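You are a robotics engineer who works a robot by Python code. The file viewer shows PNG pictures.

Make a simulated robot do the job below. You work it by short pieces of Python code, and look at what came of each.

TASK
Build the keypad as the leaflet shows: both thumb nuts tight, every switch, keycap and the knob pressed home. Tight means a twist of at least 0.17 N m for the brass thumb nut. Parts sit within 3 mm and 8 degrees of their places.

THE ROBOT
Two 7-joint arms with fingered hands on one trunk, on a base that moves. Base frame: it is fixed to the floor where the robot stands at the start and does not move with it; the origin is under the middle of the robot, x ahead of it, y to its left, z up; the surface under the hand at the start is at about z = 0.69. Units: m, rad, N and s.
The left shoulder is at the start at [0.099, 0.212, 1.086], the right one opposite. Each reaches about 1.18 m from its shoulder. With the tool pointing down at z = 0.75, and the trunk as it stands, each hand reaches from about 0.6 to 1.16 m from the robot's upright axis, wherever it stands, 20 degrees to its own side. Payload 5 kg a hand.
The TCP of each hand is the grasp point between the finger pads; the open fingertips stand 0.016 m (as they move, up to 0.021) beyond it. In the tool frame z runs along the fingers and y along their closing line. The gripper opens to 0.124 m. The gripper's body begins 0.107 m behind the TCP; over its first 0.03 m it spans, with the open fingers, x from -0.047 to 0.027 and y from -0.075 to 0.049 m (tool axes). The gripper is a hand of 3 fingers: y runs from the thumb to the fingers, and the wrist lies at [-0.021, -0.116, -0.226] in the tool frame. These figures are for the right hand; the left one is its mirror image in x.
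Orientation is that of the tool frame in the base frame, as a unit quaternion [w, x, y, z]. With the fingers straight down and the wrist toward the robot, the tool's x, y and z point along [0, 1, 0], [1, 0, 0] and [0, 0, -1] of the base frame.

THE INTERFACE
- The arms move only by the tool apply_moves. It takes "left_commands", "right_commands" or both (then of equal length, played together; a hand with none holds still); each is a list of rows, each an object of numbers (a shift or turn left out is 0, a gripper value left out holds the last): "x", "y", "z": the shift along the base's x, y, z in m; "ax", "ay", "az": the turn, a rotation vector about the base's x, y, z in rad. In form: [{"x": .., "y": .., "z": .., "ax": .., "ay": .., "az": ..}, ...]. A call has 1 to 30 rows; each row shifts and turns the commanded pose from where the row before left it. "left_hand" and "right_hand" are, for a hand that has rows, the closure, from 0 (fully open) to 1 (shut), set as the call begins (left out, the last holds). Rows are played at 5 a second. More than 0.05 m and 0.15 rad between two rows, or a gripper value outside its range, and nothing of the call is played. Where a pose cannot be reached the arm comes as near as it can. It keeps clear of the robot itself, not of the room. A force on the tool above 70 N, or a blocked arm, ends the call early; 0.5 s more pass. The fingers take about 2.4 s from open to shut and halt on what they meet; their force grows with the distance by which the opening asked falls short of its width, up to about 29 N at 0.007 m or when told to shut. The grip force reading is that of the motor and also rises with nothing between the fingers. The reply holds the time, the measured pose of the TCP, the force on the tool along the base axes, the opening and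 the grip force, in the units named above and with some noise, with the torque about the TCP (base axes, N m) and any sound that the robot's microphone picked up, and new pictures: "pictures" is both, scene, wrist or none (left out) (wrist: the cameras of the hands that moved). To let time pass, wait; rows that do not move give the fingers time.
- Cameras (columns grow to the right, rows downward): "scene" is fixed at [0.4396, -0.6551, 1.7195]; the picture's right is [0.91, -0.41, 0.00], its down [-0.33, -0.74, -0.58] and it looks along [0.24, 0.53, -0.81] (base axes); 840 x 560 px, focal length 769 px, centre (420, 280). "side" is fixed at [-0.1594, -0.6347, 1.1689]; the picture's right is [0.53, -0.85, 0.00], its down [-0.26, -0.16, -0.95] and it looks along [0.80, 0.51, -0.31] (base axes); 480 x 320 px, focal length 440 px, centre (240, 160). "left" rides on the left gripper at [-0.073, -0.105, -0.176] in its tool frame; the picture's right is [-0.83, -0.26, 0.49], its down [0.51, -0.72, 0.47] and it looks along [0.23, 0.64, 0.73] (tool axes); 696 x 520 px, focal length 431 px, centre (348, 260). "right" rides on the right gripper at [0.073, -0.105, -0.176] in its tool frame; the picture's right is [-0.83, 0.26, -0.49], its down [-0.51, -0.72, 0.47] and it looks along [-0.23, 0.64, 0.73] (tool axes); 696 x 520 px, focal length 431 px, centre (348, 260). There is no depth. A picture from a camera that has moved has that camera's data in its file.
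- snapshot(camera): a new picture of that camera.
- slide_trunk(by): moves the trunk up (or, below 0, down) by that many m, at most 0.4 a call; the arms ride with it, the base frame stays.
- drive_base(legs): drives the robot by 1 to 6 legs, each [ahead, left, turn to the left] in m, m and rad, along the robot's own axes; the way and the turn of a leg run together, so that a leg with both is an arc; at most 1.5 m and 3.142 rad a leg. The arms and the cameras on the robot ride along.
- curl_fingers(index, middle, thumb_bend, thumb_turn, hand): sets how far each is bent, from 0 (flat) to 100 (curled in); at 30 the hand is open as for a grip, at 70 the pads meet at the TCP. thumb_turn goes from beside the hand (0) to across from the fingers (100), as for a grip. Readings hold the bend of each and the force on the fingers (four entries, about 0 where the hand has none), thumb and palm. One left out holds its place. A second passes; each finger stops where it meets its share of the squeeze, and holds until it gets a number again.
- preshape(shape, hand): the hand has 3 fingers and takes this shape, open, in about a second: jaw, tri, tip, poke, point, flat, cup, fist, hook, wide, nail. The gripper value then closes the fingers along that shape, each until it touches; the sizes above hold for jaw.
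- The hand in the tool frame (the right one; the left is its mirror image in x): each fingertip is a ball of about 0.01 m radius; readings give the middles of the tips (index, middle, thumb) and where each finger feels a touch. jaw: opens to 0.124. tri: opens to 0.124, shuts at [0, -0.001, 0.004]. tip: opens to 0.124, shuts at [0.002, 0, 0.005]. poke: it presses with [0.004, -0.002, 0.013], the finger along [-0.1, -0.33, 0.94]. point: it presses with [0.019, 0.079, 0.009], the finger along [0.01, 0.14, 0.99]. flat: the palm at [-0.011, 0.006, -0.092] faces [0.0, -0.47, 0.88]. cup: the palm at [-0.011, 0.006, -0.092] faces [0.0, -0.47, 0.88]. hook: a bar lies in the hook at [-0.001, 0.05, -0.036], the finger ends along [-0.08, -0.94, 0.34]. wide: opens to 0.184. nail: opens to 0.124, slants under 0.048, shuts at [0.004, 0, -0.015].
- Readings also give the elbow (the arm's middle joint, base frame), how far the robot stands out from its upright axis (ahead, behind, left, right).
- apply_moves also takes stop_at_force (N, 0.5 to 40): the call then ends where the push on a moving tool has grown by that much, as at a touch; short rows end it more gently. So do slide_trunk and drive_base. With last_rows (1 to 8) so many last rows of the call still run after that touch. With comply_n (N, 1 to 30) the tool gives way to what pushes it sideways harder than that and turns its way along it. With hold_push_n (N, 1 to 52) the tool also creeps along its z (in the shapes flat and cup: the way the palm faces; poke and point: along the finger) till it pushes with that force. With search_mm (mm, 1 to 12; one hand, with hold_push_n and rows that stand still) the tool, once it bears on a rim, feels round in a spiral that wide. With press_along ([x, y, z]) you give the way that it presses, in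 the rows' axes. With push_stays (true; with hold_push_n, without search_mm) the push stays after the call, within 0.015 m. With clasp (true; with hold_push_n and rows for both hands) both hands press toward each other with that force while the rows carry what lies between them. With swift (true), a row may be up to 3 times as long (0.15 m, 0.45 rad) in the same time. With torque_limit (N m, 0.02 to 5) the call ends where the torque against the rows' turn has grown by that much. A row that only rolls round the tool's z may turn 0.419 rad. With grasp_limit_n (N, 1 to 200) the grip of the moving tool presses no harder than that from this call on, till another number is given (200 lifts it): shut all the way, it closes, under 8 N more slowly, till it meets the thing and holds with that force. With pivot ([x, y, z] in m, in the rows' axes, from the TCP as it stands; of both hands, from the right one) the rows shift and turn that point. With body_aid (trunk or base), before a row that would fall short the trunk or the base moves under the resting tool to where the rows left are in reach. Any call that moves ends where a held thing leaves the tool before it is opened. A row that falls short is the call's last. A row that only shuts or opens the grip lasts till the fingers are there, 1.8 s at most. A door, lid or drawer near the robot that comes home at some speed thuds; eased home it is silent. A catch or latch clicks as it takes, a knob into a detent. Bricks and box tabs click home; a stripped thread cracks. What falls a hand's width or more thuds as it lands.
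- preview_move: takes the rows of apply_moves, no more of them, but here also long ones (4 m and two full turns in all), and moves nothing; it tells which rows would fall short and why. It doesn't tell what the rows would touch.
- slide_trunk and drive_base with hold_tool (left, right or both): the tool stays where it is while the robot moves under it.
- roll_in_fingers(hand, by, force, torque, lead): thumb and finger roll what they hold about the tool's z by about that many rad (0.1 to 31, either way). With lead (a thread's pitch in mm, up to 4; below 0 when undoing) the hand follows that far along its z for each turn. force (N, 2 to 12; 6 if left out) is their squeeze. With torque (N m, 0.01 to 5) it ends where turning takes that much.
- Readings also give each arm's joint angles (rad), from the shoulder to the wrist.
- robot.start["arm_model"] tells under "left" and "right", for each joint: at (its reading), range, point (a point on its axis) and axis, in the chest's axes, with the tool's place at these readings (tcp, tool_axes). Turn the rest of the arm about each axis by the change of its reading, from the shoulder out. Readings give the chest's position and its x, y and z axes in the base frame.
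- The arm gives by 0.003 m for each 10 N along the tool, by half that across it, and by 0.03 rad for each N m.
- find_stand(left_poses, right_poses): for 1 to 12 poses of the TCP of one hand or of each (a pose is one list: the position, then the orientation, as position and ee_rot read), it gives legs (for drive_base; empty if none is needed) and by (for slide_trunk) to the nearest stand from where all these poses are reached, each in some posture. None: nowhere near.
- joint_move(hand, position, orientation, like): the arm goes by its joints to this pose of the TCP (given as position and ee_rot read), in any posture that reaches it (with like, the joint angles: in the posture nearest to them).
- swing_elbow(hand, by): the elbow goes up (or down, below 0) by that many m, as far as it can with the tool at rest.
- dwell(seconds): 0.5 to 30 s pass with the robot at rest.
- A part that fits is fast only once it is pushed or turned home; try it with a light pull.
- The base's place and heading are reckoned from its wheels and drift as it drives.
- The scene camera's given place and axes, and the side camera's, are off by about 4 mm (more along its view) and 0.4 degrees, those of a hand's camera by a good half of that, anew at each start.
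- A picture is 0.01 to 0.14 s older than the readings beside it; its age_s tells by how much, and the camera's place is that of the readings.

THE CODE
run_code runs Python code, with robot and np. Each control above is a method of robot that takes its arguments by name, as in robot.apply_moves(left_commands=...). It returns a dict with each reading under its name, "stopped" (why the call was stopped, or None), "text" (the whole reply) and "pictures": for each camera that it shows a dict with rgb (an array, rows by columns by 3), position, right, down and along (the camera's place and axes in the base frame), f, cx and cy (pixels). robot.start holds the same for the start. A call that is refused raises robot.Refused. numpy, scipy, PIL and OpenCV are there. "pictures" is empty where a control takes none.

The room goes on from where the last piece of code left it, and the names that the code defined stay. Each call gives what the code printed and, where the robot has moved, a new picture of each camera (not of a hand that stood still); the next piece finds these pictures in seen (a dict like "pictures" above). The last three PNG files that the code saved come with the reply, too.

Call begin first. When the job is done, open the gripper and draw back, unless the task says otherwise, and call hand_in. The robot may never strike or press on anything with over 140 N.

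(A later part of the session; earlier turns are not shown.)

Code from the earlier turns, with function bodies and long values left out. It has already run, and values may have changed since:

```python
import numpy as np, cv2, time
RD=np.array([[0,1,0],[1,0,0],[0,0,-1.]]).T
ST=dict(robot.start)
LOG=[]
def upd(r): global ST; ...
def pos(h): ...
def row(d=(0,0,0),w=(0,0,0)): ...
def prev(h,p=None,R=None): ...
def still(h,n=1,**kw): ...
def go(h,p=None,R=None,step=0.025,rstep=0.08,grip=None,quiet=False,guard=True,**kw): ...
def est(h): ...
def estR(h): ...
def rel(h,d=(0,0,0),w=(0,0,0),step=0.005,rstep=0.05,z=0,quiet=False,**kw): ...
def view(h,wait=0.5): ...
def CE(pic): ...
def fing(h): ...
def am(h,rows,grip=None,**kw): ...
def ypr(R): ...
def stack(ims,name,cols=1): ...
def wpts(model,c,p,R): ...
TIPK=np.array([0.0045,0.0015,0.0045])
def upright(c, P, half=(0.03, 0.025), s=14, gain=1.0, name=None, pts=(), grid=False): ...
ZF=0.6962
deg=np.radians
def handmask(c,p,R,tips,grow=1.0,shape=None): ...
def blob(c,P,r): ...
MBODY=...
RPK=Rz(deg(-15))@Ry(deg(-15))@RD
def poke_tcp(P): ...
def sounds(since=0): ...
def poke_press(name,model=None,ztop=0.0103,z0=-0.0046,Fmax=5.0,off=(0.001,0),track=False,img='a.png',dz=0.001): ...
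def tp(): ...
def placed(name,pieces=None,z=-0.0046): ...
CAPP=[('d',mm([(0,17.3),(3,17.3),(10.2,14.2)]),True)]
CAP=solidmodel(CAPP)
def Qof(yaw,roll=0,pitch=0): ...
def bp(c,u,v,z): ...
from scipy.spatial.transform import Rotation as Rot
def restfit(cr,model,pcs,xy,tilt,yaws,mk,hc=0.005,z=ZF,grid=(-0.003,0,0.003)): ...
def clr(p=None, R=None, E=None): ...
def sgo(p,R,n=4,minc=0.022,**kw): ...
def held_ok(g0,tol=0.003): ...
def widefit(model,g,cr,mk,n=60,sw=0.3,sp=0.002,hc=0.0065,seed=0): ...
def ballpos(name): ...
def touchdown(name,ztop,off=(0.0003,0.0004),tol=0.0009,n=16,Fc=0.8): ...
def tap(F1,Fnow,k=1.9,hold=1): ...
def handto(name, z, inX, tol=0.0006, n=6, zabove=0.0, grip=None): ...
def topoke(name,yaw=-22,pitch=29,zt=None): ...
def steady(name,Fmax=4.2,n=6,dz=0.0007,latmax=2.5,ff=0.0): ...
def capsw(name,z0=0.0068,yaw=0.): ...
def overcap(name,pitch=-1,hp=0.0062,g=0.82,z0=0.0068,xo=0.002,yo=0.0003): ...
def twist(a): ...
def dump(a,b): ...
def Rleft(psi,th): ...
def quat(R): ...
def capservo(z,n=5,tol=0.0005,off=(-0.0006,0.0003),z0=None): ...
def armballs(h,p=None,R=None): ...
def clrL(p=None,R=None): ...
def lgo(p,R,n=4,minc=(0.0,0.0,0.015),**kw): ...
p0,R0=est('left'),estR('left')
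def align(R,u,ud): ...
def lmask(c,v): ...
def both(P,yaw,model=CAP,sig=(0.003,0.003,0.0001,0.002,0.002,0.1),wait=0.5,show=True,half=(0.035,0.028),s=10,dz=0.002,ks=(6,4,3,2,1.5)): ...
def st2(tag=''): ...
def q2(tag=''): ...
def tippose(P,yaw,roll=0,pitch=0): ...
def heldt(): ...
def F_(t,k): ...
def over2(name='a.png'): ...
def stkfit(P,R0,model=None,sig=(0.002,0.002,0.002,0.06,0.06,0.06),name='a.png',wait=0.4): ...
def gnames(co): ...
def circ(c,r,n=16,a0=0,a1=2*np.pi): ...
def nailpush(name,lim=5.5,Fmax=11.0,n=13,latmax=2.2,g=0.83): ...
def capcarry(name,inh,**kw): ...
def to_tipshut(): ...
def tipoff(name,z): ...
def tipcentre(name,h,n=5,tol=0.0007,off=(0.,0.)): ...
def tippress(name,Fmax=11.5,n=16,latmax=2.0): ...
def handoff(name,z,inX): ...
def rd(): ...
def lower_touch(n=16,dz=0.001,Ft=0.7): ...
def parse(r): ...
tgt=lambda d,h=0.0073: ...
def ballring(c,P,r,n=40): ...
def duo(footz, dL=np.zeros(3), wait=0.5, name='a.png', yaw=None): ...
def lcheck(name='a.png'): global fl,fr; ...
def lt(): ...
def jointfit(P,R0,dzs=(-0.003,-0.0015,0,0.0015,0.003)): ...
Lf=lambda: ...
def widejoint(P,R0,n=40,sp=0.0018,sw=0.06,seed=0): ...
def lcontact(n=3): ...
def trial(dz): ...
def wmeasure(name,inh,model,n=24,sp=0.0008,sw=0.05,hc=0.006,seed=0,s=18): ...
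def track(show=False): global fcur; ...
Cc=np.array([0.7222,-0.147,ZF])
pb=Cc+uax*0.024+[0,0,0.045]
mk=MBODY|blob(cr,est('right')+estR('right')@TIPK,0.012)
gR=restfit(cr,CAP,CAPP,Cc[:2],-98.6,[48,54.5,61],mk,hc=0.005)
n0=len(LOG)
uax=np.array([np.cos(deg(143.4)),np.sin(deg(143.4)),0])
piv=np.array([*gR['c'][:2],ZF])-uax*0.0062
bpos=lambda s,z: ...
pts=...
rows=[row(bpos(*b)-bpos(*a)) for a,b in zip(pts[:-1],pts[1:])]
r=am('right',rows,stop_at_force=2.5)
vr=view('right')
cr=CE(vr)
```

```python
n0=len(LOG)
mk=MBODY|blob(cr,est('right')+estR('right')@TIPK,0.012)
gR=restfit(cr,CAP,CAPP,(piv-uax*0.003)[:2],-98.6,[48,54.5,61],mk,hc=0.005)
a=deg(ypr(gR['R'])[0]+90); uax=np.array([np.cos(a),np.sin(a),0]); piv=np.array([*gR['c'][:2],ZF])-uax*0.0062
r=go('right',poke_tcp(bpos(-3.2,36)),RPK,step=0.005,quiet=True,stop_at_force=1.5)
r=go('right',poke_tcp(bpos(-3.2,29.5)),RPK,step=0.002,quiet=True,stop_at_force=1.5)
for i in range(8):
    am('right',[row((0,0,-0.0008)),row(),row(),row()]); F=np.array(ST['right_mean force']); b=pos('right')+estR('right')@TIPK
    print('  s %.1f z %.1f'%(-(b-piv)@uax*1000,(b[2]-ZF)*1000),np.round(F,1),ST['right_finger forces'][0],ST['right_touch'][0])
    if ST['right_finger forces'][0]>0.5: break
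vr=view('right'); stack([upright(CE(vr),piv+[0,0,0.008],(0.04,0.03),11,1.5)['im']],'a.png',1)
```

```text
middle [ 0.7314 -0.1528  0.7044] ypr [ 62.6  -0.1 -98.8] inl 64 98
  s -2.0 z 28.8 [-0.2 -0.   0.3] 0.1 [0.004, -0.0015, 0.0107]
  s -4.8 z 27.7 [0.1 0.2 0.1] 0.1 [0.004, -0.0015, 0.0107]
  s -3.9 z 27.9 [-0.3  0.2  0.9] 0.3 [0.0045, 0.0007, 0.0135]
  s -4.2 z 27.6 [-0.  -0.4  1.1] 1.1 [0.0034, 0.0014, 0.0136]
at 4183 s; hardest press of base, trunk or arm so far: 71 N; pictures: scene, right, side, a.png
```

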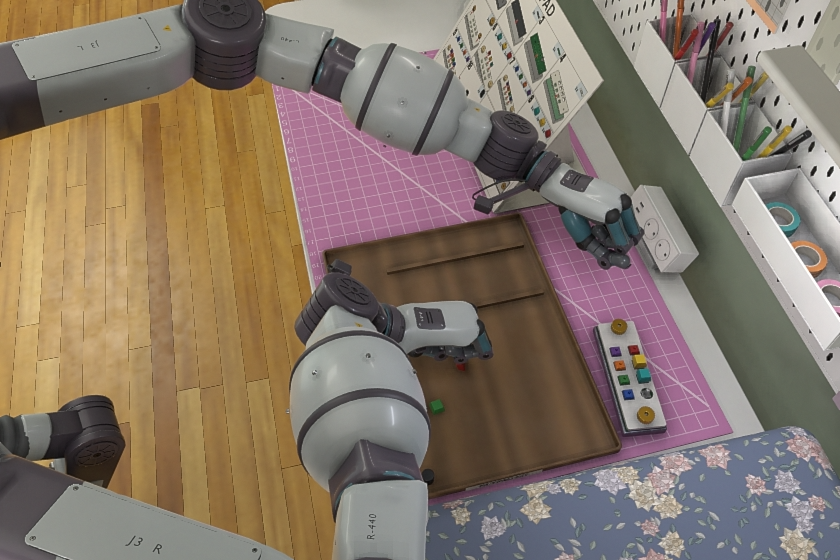

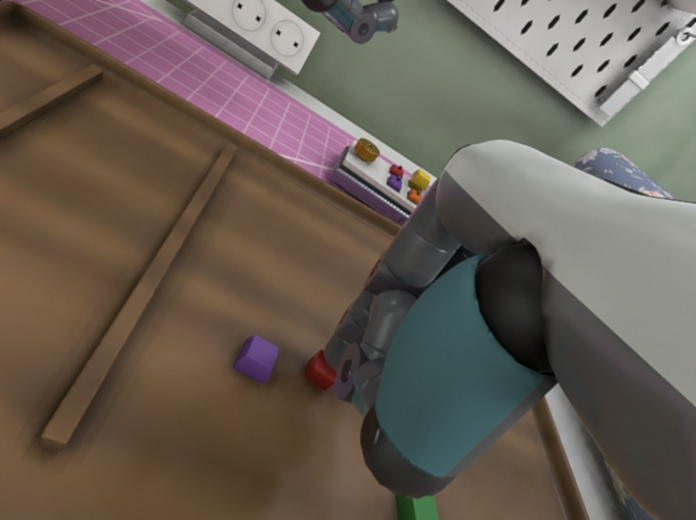

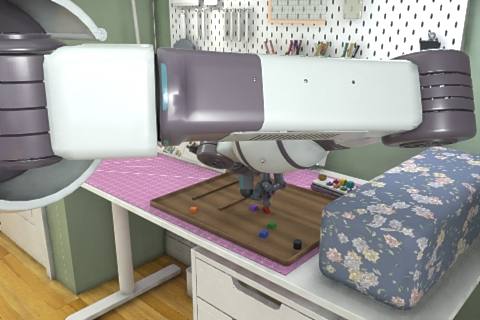

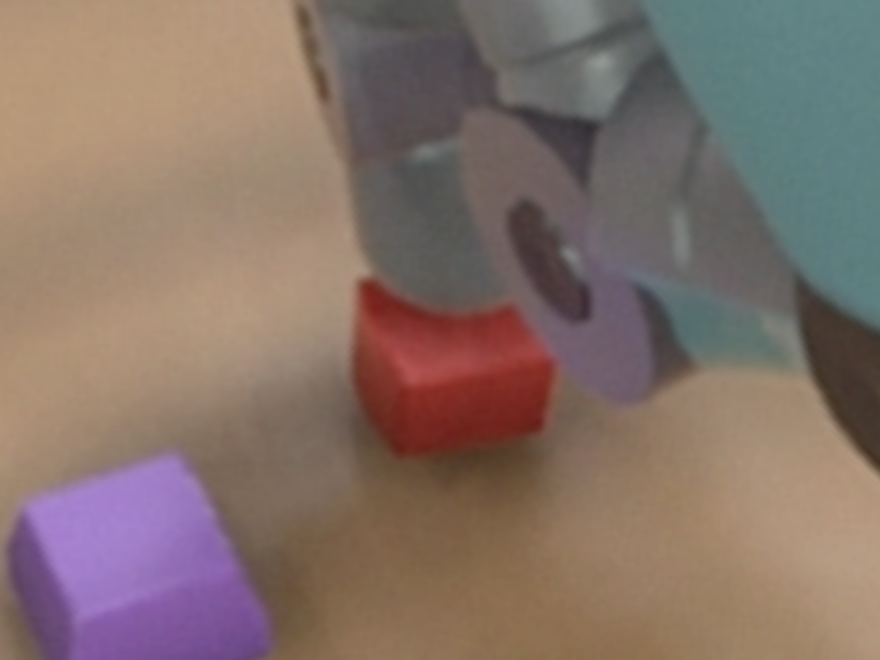

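```python
dzs=[0.0,0.0,0.0,-0.0001,-0.0002,-0.0003,-0.0004,-0.0005,-0.0005,-0.0004]
rows=[row(-uax*0.0014+[0,0,dz]) for dz in dzs]
r=am('right',rows,stop_at_force=3.5); print(r['stopped'],sounds(n0),ST['right_finger forces'])
rel('right',[0,0,0.012],step=0.004,quiet=True); rel('right',[0,-0.02,0.015],step=0.008,quiet=True)
vr=view('right'); cr=CE(vr); stack([upright(cr,piv+[0,0,0.008],(0.06,0.045),9,1.5)['im']],'a.png',1)
```

```text
None [] [2.8, 0.0, 0.1, 0.1, 0.0, 0.1]
at 4188 s; hardest press of base, trunk or arm so far: 71 N; pictures: scene, right, side, a.png
```

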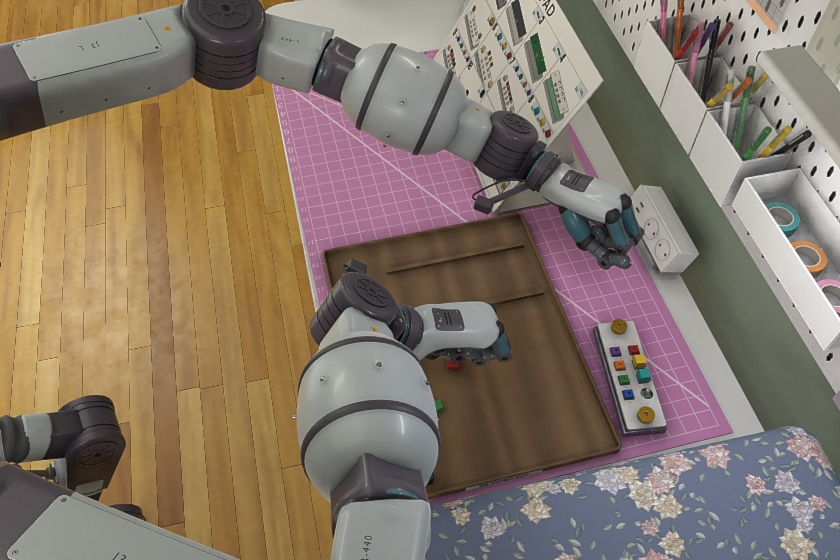

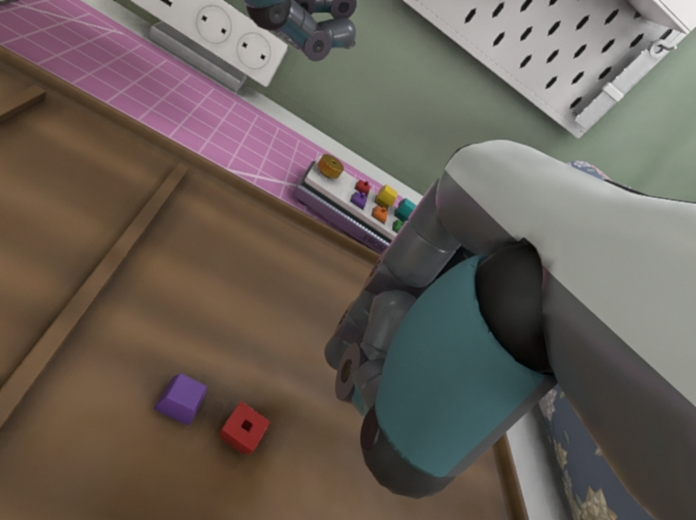

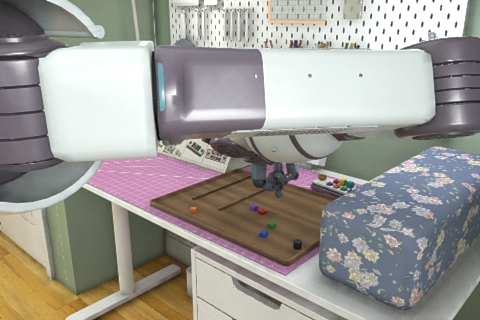

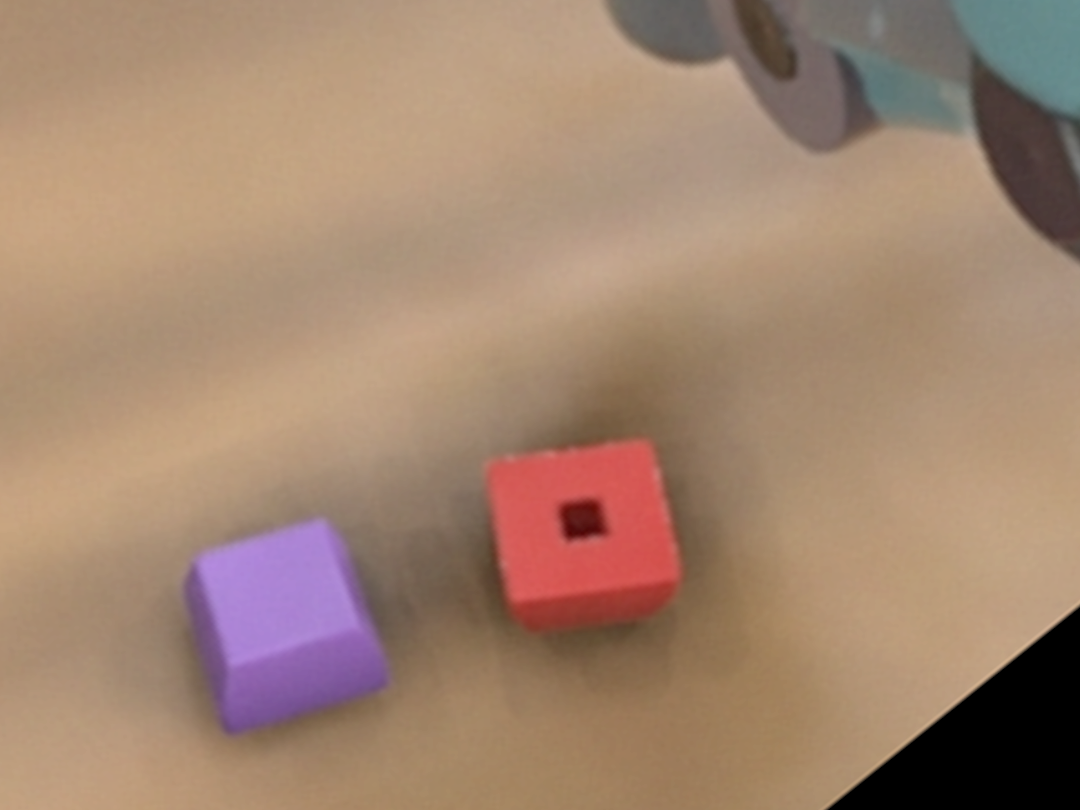

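```python
c0_=bp(upright(cr,piv+[0,0,0.008],(0.06,0.045),9,1.5),583,520,ZF+0.0103); print(c0_)
mk=MBODY|blob(cr,est('right')+estR('right')@TIPK,0.012)
gR=restfit(cr,CAP,CAPP,c0_[:2],180,[-45,-30,-15],mk,hc=0.005)
def rpose(P,yaw,roll,pitch,pc=(-0.0007,-0.0005,0.0055)):
    Q=Qof(yaw,roll,pitch); return np.asarray(P)-Q@np.array(pc),Q@RD
ya=(ypr(gR['R'])[0]+45+15)%90-45-15; print(ya)
p,R=rpose([*gR['c'][:2],ZF+0.0085],ya-4,-36,-6); print(p,clr(p,R)); print(prev('right',p,R))
p2,R2=rpose([0.80,-0.14,ZF+0.01],-15,30,-3); print(p2,clr(p2,R2)); print(prev('right',p2,R2))
```

```text
[ 0.7206 -0.1496  0.7065]
  middle [ 0.7212 -0.1496  0.7015] ypr [-26.2  -0.  180. ] inl 73 102
-26.23316679974927
[ 0.7199 -0.1521  0.6999] (np.float64(0.102), np.float64(0.134), np.float64(0.35), array([ 0.702, -0.   ,  0.904]))
every row is in reach
right fingertips at the last pose, as now bent (base frame): [[0.721, -0.152, 0.694], [0.733, -0.133, 0.754], [0.738, -0.121, 0.736]]
{'stopped': None, 'text': 'every row is in reach\nright fingertips at the last pose, as now bent (base frame): [[0.721, -0.152, 0.694], [0.733, -0.133, 0.754], [0.738, -0.121, 0.736]]', 'every row is in reach': '', 'right fingertips at the last pose, as now bent (base frame)': [[0.721, -0.152, 0.694], [0.733, -0.133, 0.754], [0.738, -0.121, 0.736]], 'pictures': {}}
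[ 0.8012 -0.137   0.7017] (np.float64(0.032), np.float64(0.122), np.float64(0.342), array([ 0.666, -0.24 ,  0.892]))
every row is in reach
right fingertips at the last pose, as now bent (base frame): [[0.804, -0.132, 0.7], [0.79, -0.175, 0.745], [0.794, -0.154, 0.749]]
{'stopped': None, 'text': 'every row is in reach\nright fingertips at the last pose, as now bent (base frame): [[0.804, -0.132, 0.7], [0.79, -0.175, 0.745], [0.794, -0.154, 0.749]]', 'every row is in reach': '', 'right fingertips at the last pose, as now bent (base frame)': [[0.804, -0.132, 0.7], [0.79, -0.175, 0.745], [0.794, -0.154, 0.749]], 'pictures': {}}
at 4188 s; hardest press of base, trunk or arm so far: 71 N; pictures: scene, side
```

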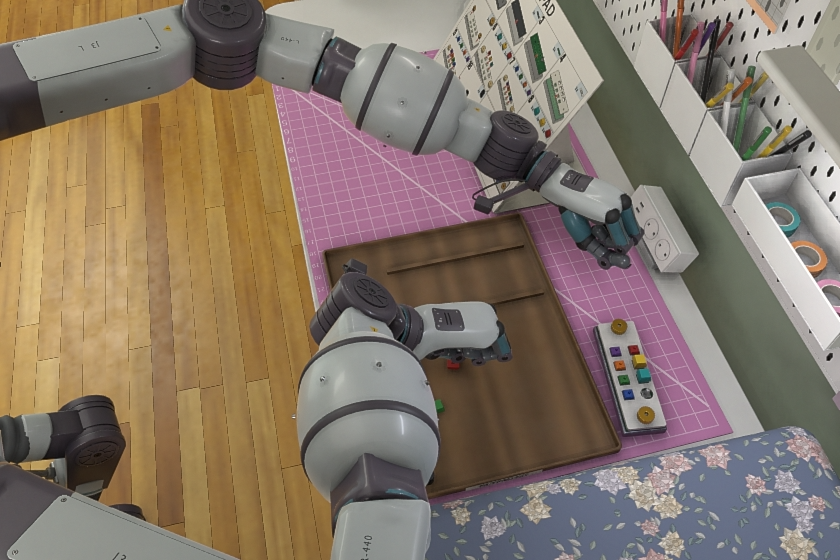

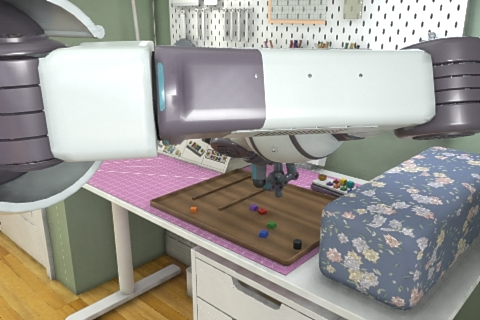

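```python
rel('right',(0,0,0.02),step=0.008,quiet=True)
upd(robot.preshape(shape='nail',hand='right')); still('right',8,grip=0.81)
CAPc=gR['c'].copy(); ya=-26.2
p,R=rpose([*CAPc[:2],ZF+0.008],ya-4,-36,-3)
for k in (0.33,0.66,1.0):
    R0=estR('right') if k==0.33 else R0; w=Rot.from_matrix(R@R0.T).as_rotvec(); Ri=Rot.from_rotvec(w*k).as_matrix()@R0
    r=sgo(p+[0,0,0.05-0.02*k],Ri,1); print('   arms',clrL()[2])
    if r is None or clrL()[2]<0.03: break
vr=view('right'); cr=CE(vr); mk=handmask(cr,est('right'),estR('right'),vr['tips'])|MBODY
gR=restfit(cr,CAP,CAPP,CAPc[:2],180,[ya],mk,hc=0.005)
stack([upright(cr,CAPc+[0,0,0.008],(0.05,0.04),10,1.5,pts=[wpts(CAP,cr,gR['p'],gR['R'])])['im']],'a.png',1)
```

```text
stage 1 gap to cover 0.121 table 0.179 bin 0.438 elbow [0.4882, -0.489, 1.0888] 
   arms 0.119
  stage 1 gap to cover 0.147 table 0.178 bin 0.400 elbow [0.5217, -0.4451, 1.0864] 
   arms 0.081
  stage 1 gap to cover 0.176 table 0.159 bin 0.358 elbow [0.5477, -0.3776, 1.1104] 
   arms 0.036
  middle [ 0.7223 -0.1498  0.7014] ypr [-27.9  -0.1 179.9] inl 94 98
at 4198 s; hardest press of base, trunk or arm so far: 71 N; pictures: scene, right, side, a.png
```

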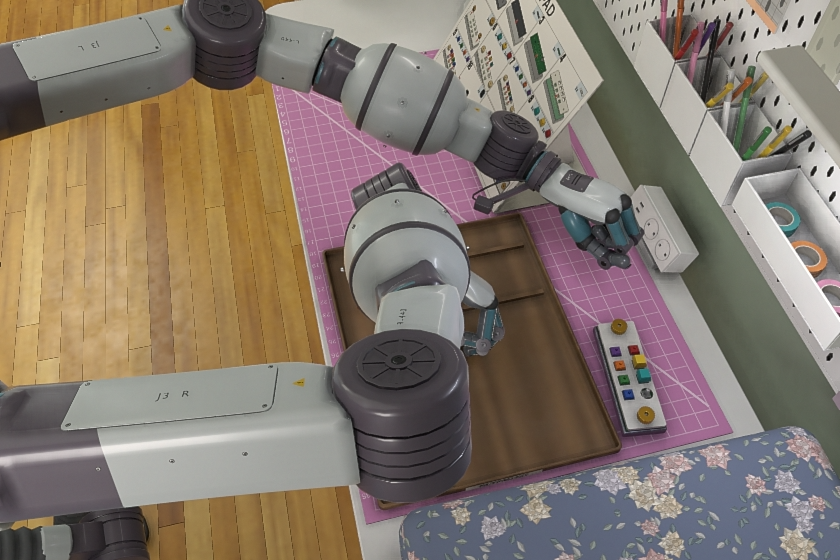

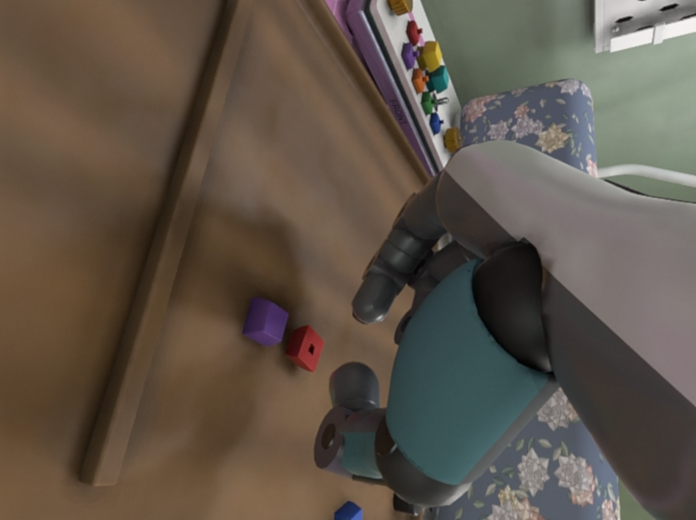

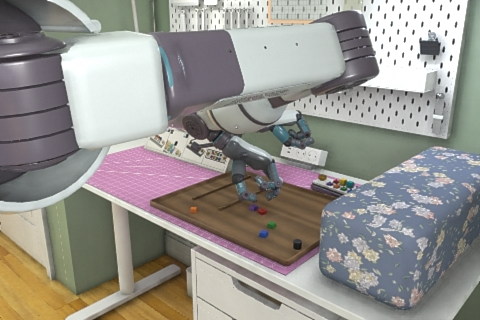

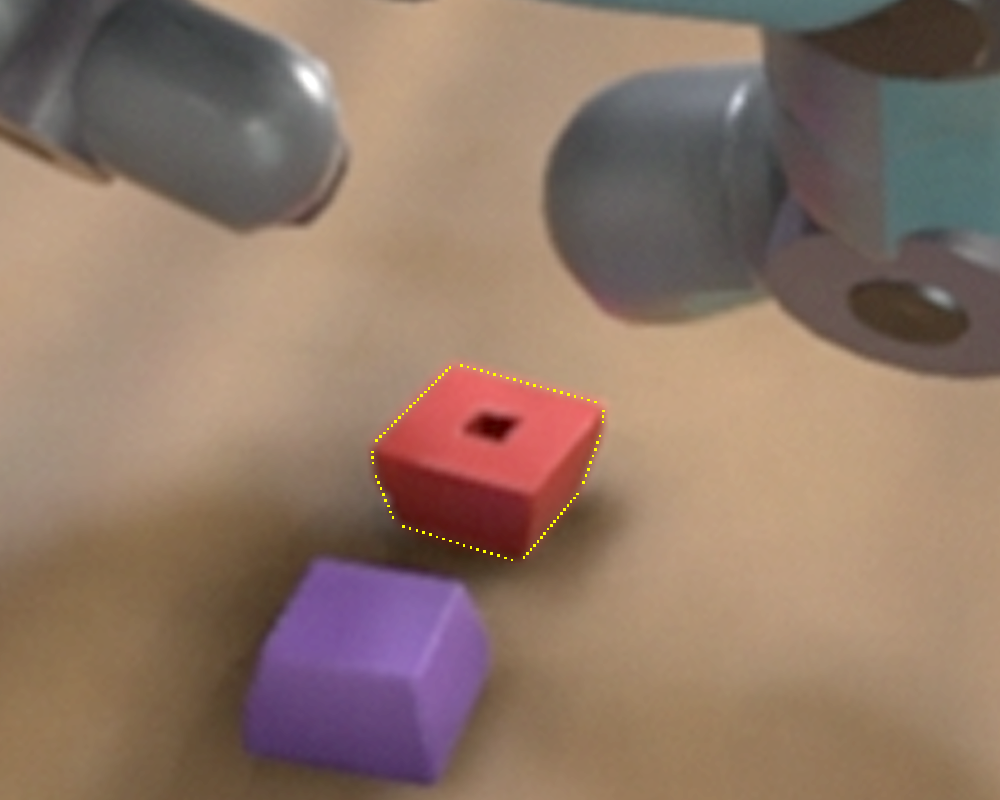

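```python
rel('left',(0,0,0.04),step=0.01,quiet=True); print(clrL())
CAPc=(CAPc+gR['c'])/2+0.0; ya=-27.2
p,R=rpose([*CAPc[:2],ZF+0.008],ya-4,-36,-3)
r=go('right',p+[0,0,0.010],R,step=0.004,quiet=True,stop_at_force=1.5); print(r['stopped'],clrL())
vr=view('right'); cr=CE(vr); mk=handmask(cr,est('right'),estR('right'),vr['tips'])|MBODY
gR=restfit(cr,CAP,CAPP,CAPc[:2],180,[ya],mk,hc=0.005,grid=(-0.001,0.001))
if gR['inl']>0.7*gR['n']: CAPc=(CAPc+gR['c'])/2
p,R=rpose([*CAPc[:2],ZF+0.008],ya-4,-36,-3)
r=go('right',p+[0,0,0.003],R,step=0.002,quiet=True,stop_at_force=1.2); print(r['stopped'])
t=lower_touch(3,Ft=0.6)
vr=view('right'); cr=CE(vr)
stack([upright(cr,CAPc+[0,0,0.005],(0.04,0.03),13,1.5)['im']],'a.png',1); print(np.round((est('right')-p)*1000,1))
```

```text
(0.156, -0.005, 0.042, array([0.905, 0.072, 0.925]))
None (0.156, -0.005, 0.045, array([0.905, 0.072, 0.925]))
  middle [ 0.7232 -0.1496  0.7014] ypr [-26.9  -0.2 179.9] inl 78 80
None
   z 5.0 est 5.0 [0.  0.  0.1] [0.0, 0.1, 0.0, 0.1, 0.1, 0.0] 0.0241 [[0.0047, -0.0029, 0.011], None, None]
   z 4.0 est 4.0 [-0.4 -0.3  1. ] [1.1, 0.1, 0.1, 0.0, 0.1, 0.1] 0.0241 [[0.0106, 0.016, -0.0042], None, None]
[-0.1 -0.2  0.8]
at 4205 s; hardest press of base, trunk or arm so far: 71 N; pictures: scene, right, left, side, a.png
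```

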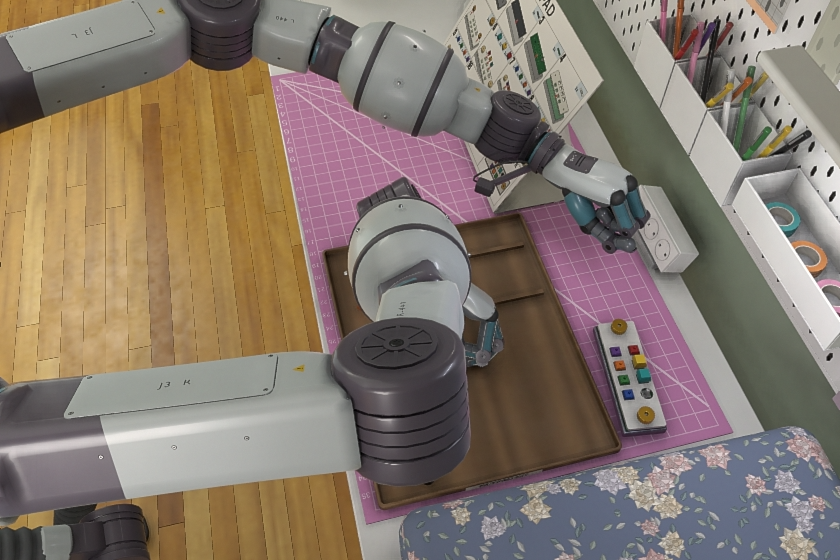

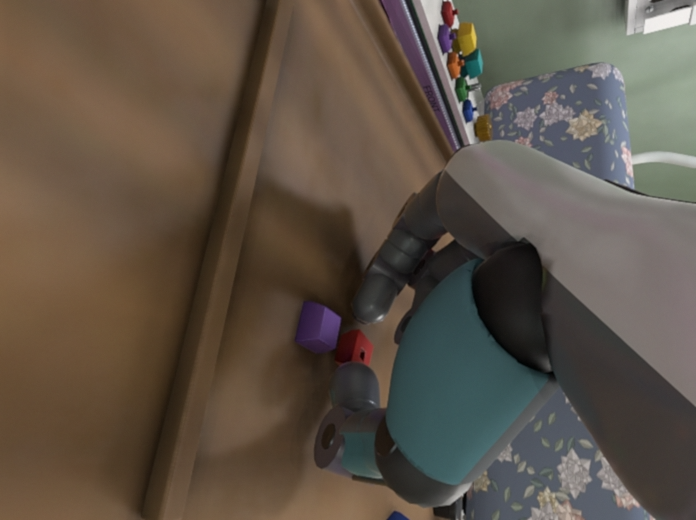

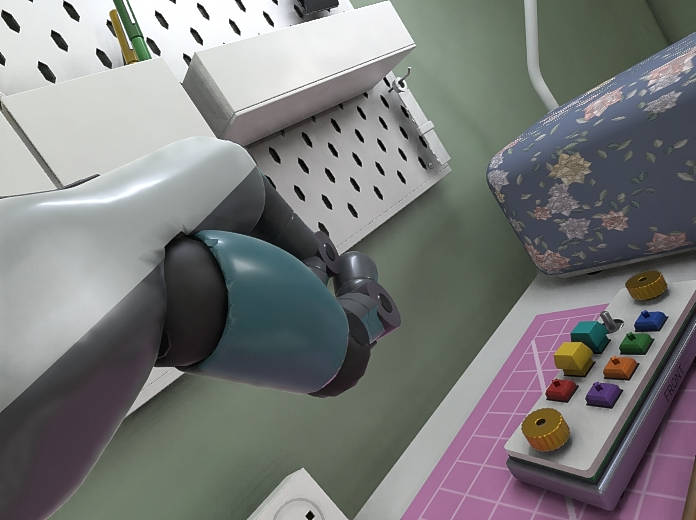

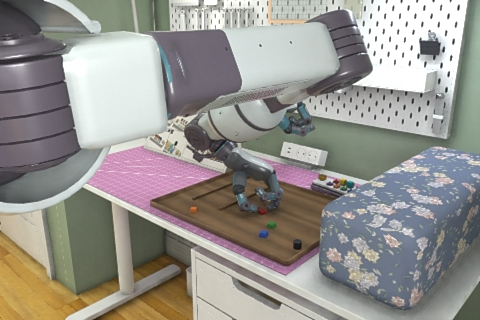

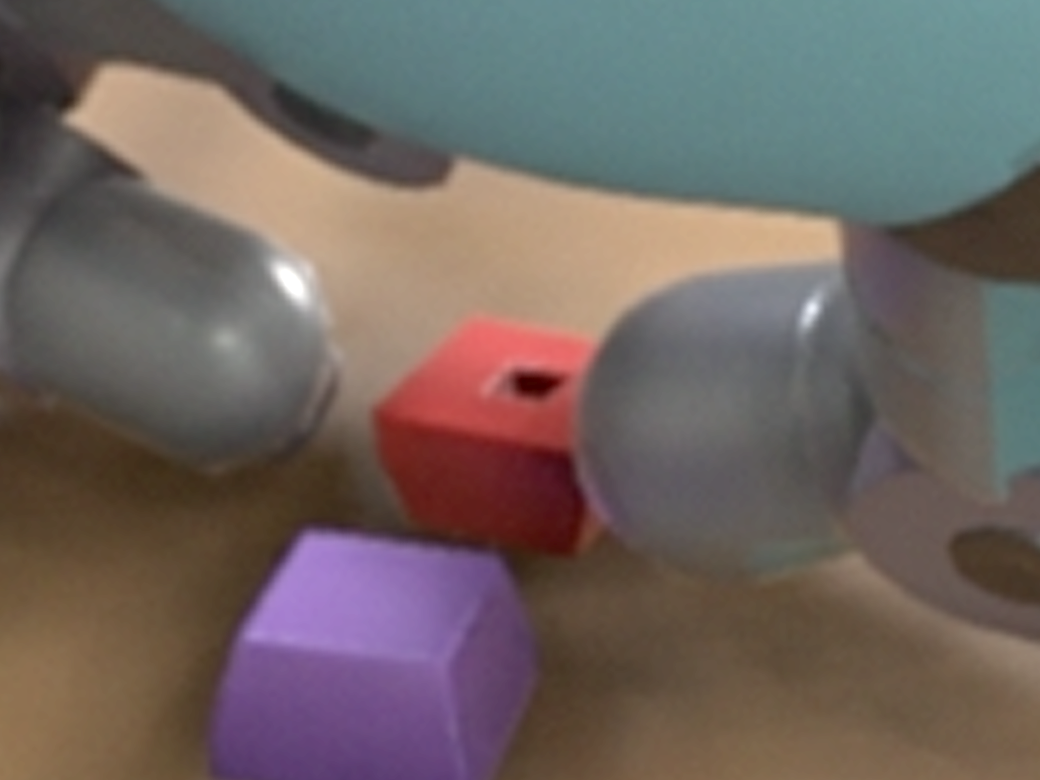

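```python
am('right',[row((0,0,0.0006)),row(),row()])
still('right',3,grip=0.87); still('right',8,grip=1.0,grasp_limit_n=3.5); fing('right'); print(ST['right_touch'],ST['right_mean force']); g0=ST['right_finger_gap']; z0=est('right')[2]
if min(ST['right_finger forces'][0],ST['right_finger forces'][4])>1.5:
    rel('right',(0,0,0.008),step=0.002,quiet=True); held_ok(g0); print(ST['right_touch'])
Q=estR('right')@RD.T; inC=dict(p=Q.T@(gR['p']+[0,0,est('right')[2]-z0]-est('right')),R=Q.T@gR['R'])
vr=view('right'); cr=CE(vr); mk=handmask(cr,est('right'),estR('right'),vr['tips'])|MBODY
o=widefit(CAP,dict(p=est('right')+Q@inC['p'],R=gR['R']),cr,mk,n=30,sw=0.2,sp=0.0012,hc=0.005)[0]
inC=dict(p=Q.T@(o['p']-est('right')),R=Q.T@o['R'])
stack([upright(cr,o['p'],(0.04,0.03),13,1.5,pts=[wpts(CAP,cr,o['p'],o['R'])])['im']],'a.png',1)
```

```text
tips [[0.0055, 0.0152, -0.0134], [-0.0126, -0.0042, -0.0639], [0.0019, -0.0177, -0.0174]] forces [2.3, 0.0, 0.0, 0.0, 2.3, 0.0] gap 0.0128 gf 2.9
[[0.0052, 0.0079, -0.013], None, [0.0061, -0.0096, -0.012]] [0.29, 0.16, 0.75]
   gap 0.0116 2.9 2.8 held
[[0.0032, 0.0066, -0.0085], None, [0.0025, -0.0109, -0.0076]]
   [ 0.7228 -0.1511  0.7094] [-27.2 -11.1 178.9] axis [ 0.16 -0.1  -0.98] 49 54
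   [ 0.7227 -0.1504  0.7098] [-28.7  -9.5 178. ] axis [ 0.13 -0.11 -0.99] 48 53
   [ 0.7228 -0.1501  0.7099] [-29.4  -9.2 178.9] axis [ 0.13 -0.1  -0.99] 47 53
   [ 0.7227 -0.1507  0.7097] [-30.2  -7.4 177.1] axis [ 0.09 -0.11 -0.99] 46 51
   [ 0.7227 -0.1511  0.7094] [-29.7  -7.3 176.6] axis [ 0.08 -0.11 -0.99] 46 51
at 4212 s; hardest press of base, trunk or arm so far: 71 N; pictures: scene, right, side, a.png
```

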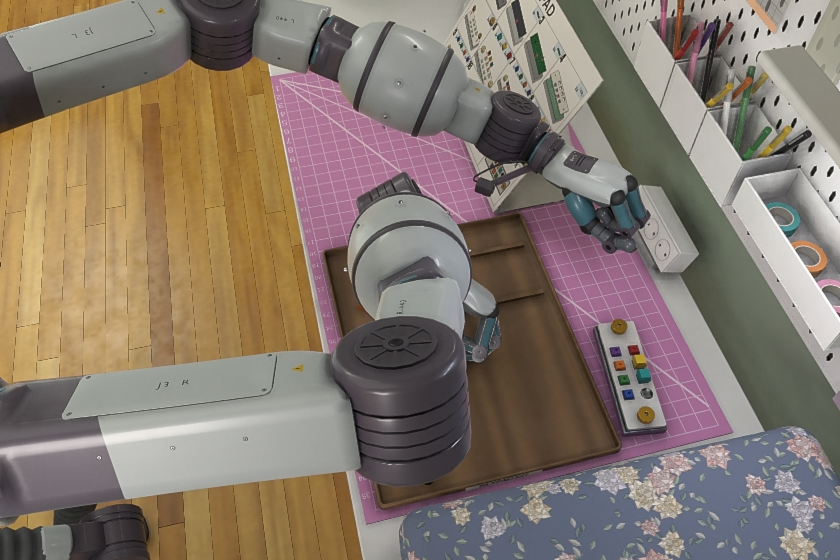

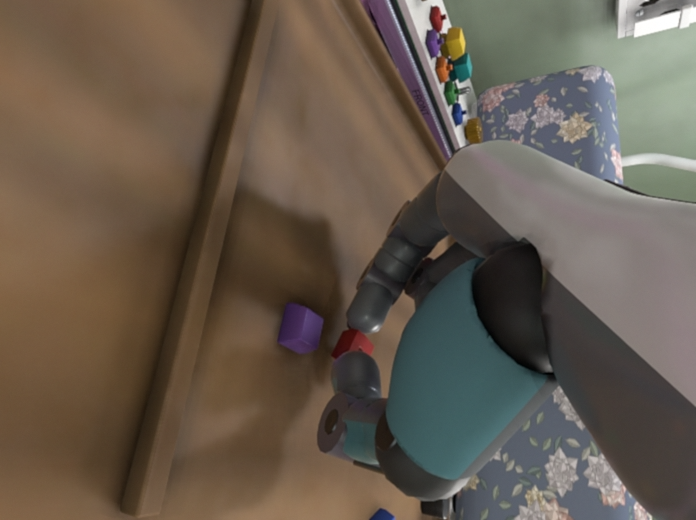

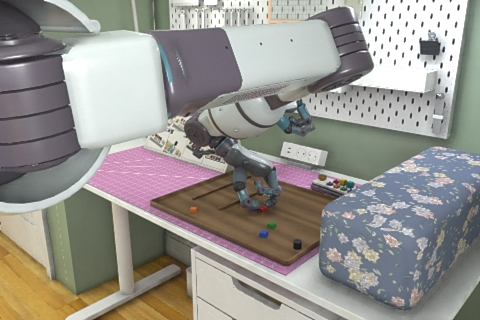

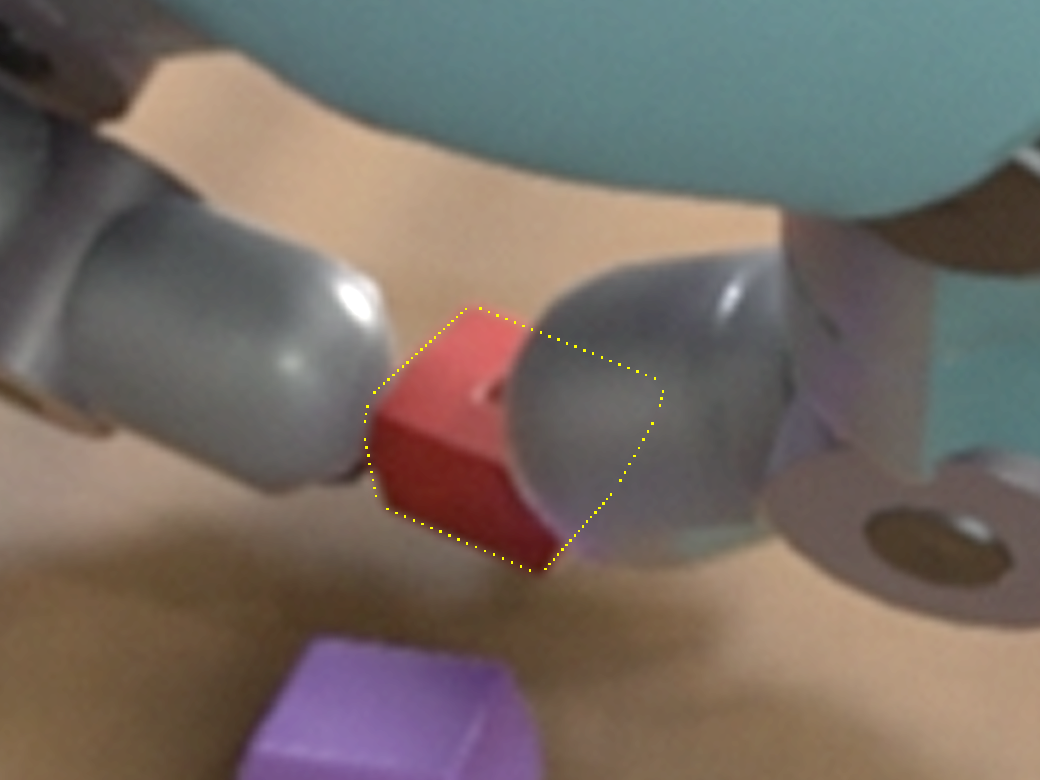

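```python
rel('right',(0,0,0.02),step=0.005,quiet=True)
def lowest(p,R,inC):
    Q=R@RD.T; V=np.array([[a*w,b*w,z] for a in (-1,1) for b in (-1,1) for w,z in ((0.00865,0),(0.0071,0.0103))])
    W=p+(inC['p']+V@inC['R'].T)@Q.T; return W[:,2].min()-ZF,(Q@inC['R'])[:,2]
def setdown(xy,yaw,roll,pitch,inC,zc=0.03,n=5):
    p2,R2=rpose([xy[0],xy[1],ZF+zc],yaw,roll,pitch); r=sgo(p2,R2,n,step=0.01,rstep=0.06)
    if r is None or not held_ok(g0): return False
    h,ax=lowest(p2,R2,inC); print('lowest',round(h,4),'axis',np.round(ax,2))
    r=sgo(p2-[0,0,h-0.005],R2,2,step=0.003,stop_at_force=1.5)
    if r is None: return False
    return lower_touch(9,Ft=0.6)
ok=setdown((0.80,-0.14),-15,30,-3,inC); print(ok,clr())
vr=view('right'); cr=CE(vr); stack([upright(cr,[0.80,-0.14,ZF+0.008],(0.04,0.03),13,1.5)['im']],'a.png',1)
```

```text
stage 1 gap to cover 0.174 table 0.182 bin 0.353 elbow [0.5323, -0.4212, 1.1228] 
  stage 2 gap to cover 0.144 table 0.192 bin 0.352 elbow [0.5031, -0.4691, 1.1145] 
  stage 3 gap to cover 0.113 table 0.188 bin 0.347 elbow [0.4716, -0.5113, 1.1004] 
  stage 4 gap to cover 0.074 table 0.173 bin 0.342 elbow [0.4415, -0.5496, 1.0782] 
  stage 5 gap to cover 0.032 table 0.141 bin 0.339 elbow [0.4113, -0.5723, 1.0509] 
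   gap 0.0115 2.8 2.8 held
lowest 0.0182 axis [ 0.42  0.81 -0.41]
  stage 1 gap to cover 0.027 table 0.135 bin 0.339 elbow [0.4137, -0.573, 1.0484] 
  stage 2 gap to cover 0.022 table 0.129 bin 0.341 elbow [0.4147, -0.5713, 1.0433] 
   z 11.2 est 11.4 [-0.1  0.1 -0. ] [2.8, 0.1, 0.0, 0.0, 2.7, 0.0] 0.0115 [[0.0026, 0.0071, -0.0089], None, [0.0033, -0.0104, -0.0062]]
   z 9.8 est 10.3 [0.2 0.  0. ] [2.8, 0.0, 0.1, 0.1, 2.6, 0.0] 0.0115 [[0.0035, 0.0067, -0.0089], None, [0.0022, -0.0105, -0.006]]
   z 9.5 est 9.3 [-0.1  0.  -0. ] [2.7, 0.0, 0.0, 0.0, 2.7, 0.0] 0.0115 [[0.0033, 0.0074, -0.0096], None, [0.0031, -0.0111, -0.0061]]
   z 8.1 est 8.3 [ 0.   0.3 -0.2] [2.7, 0.0, 0.0, 0.1, 2.7, 0.0] 0.0115 [[0.0029, 0.0076, -0.0093], None, [0.0025, -0.0112, -0.0065]]
   z 7.5 est 7.3 [ 0.   0.3 -0. ] [2.8, 0.1, 0.1, 0.1, 2.7, 0.0] 0.0115 [[0.0026, 0.0067, -0.0093], None, [0.0035, -0.0108, -0.0063]]
   z 6.1 est 6.3 [0.  0.1 0.3] [3.0, 0.1, 0.0, 0.0, 2.9, 0.0] 0.0115 [[0.0026, 0.0072, -0.009], None, [0.0027, -0.0116, -0.0062]]
   z 7.0 est 5.6 [-0.7 -1.   2.3] [3.6, 0.0, 0.0, 0.1, 4.0, 0.0] 0.0117 [[0.0022, 0.0073, -0.0091], None, [0.0018, -0.0105, -0.0052]]
True (np.float64(0.016), np.float64(0.122), np.float64(0.343), array([ 0.666, -0.239,  0.892]))
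at 4228 s; hardest press of base, trunk or arm so far: 71 N; pictures: scene, right, side, a.png
```

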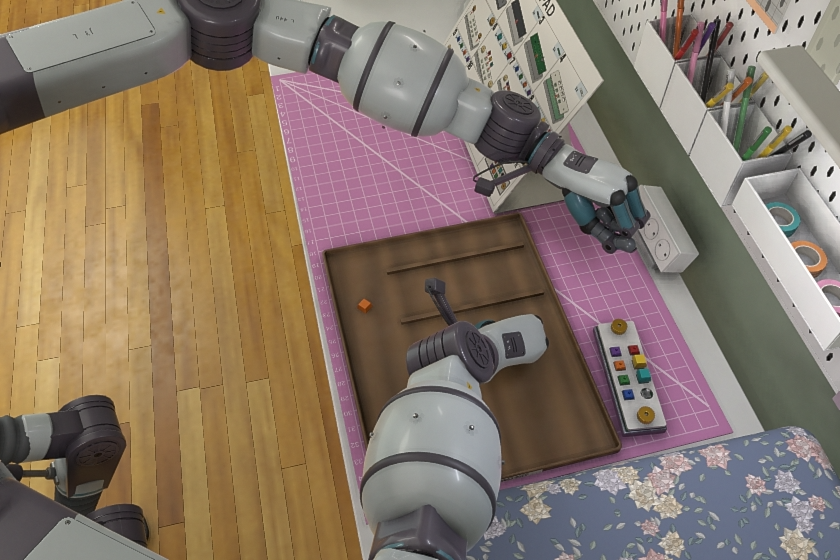

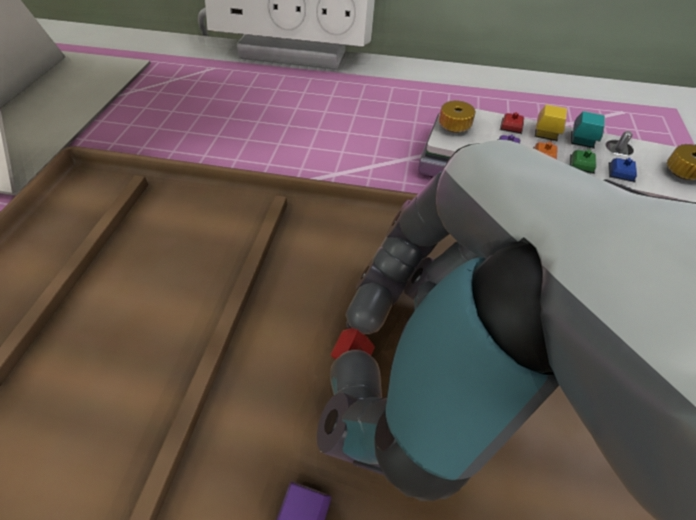

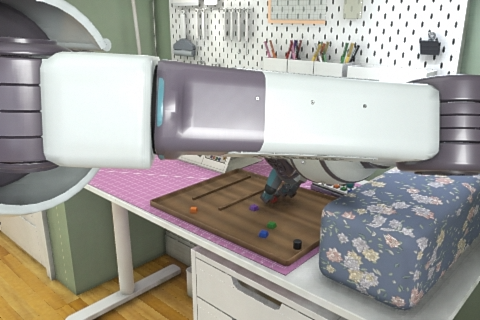

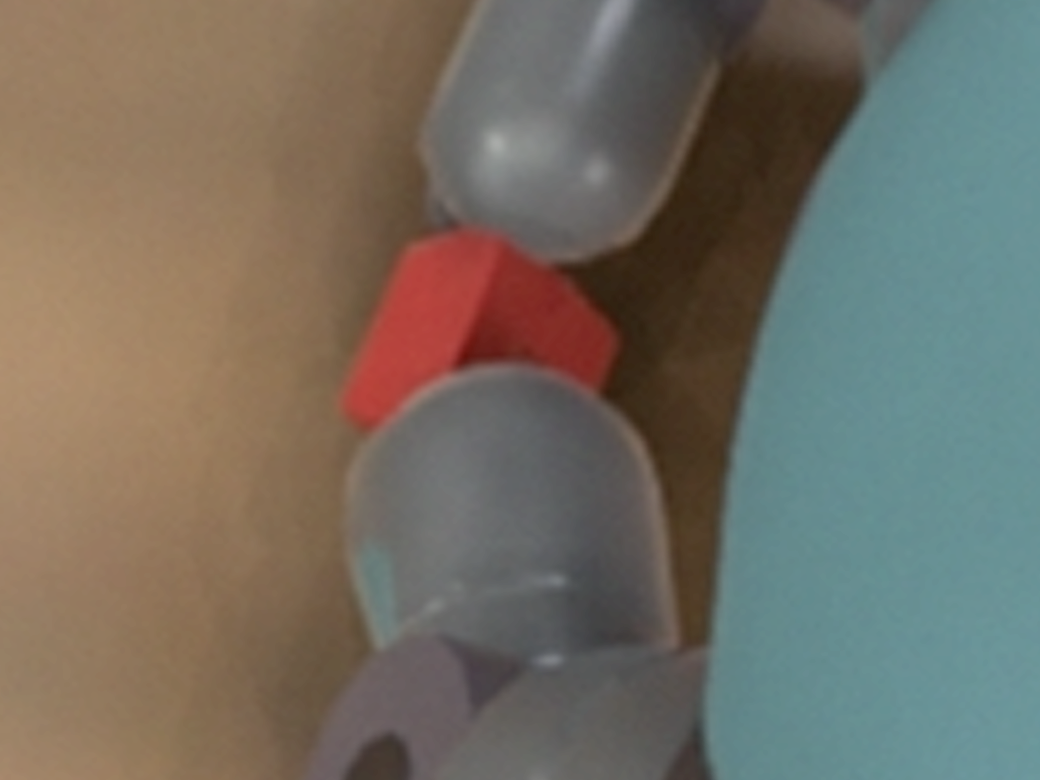

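```python
am('right',[row((0,0,0.0004)),row()])
still('right',5,grip=0.81); print(ST['right_finger forces'])
rel('right',(0,0,0.025),step=0.004,quiet=True)
p,R=rpose([0.80,-0.14,ZF+0.04],-25,-20,-3); r=sgo(p,R,3,step=0.01); print(clrL())
vr=view('right'); cr=CE(vr); mk=handmask(cr,est('right'),estR('right'),vr['tips'])|MBODY
gR=restfit(cr,CAP,CAPP,(0.80,-0.137),-98.6,[-35,-25,-15],mk,hc=0.005,grid=(-0.004,0,0.004))
stack([upright(cr,[0.80,-0.14,ZF+0.008],(0.05,0.04),10,1.5,pts=[wpts(CAP,cr,gR['p'],gR['R'])])['im']],'a.png',1)
```

```text
[0.0, 0.0, 0.0, 0.0, 0.1, 0.1]
  stage 1 gap to cover 0.091 table 0.181 bin 0.328 elbow [0.4561, -0.5325, 1.0882] 
  stage 2 gap to cover 0.140 table 0.194 bin 0.319 elbow [0.4992, -0.4733, 1.114] 
  stage 3 gap to cover 0.185 table 0.186 bin 0.306 elbow [0.5392, -0.404, 1.1258] 
(0.156, -0.005, 0.031, array([0.905, 0.072, 0.925]))
  middle [ 0.8009 -0.1384  0.7044] ypr [-22.4   0.3 -98.9] inl 71 98
at 4237 s; hardest press of base, trunk or arm so far: 71 N; pictures: scene, right, side, a.png
```

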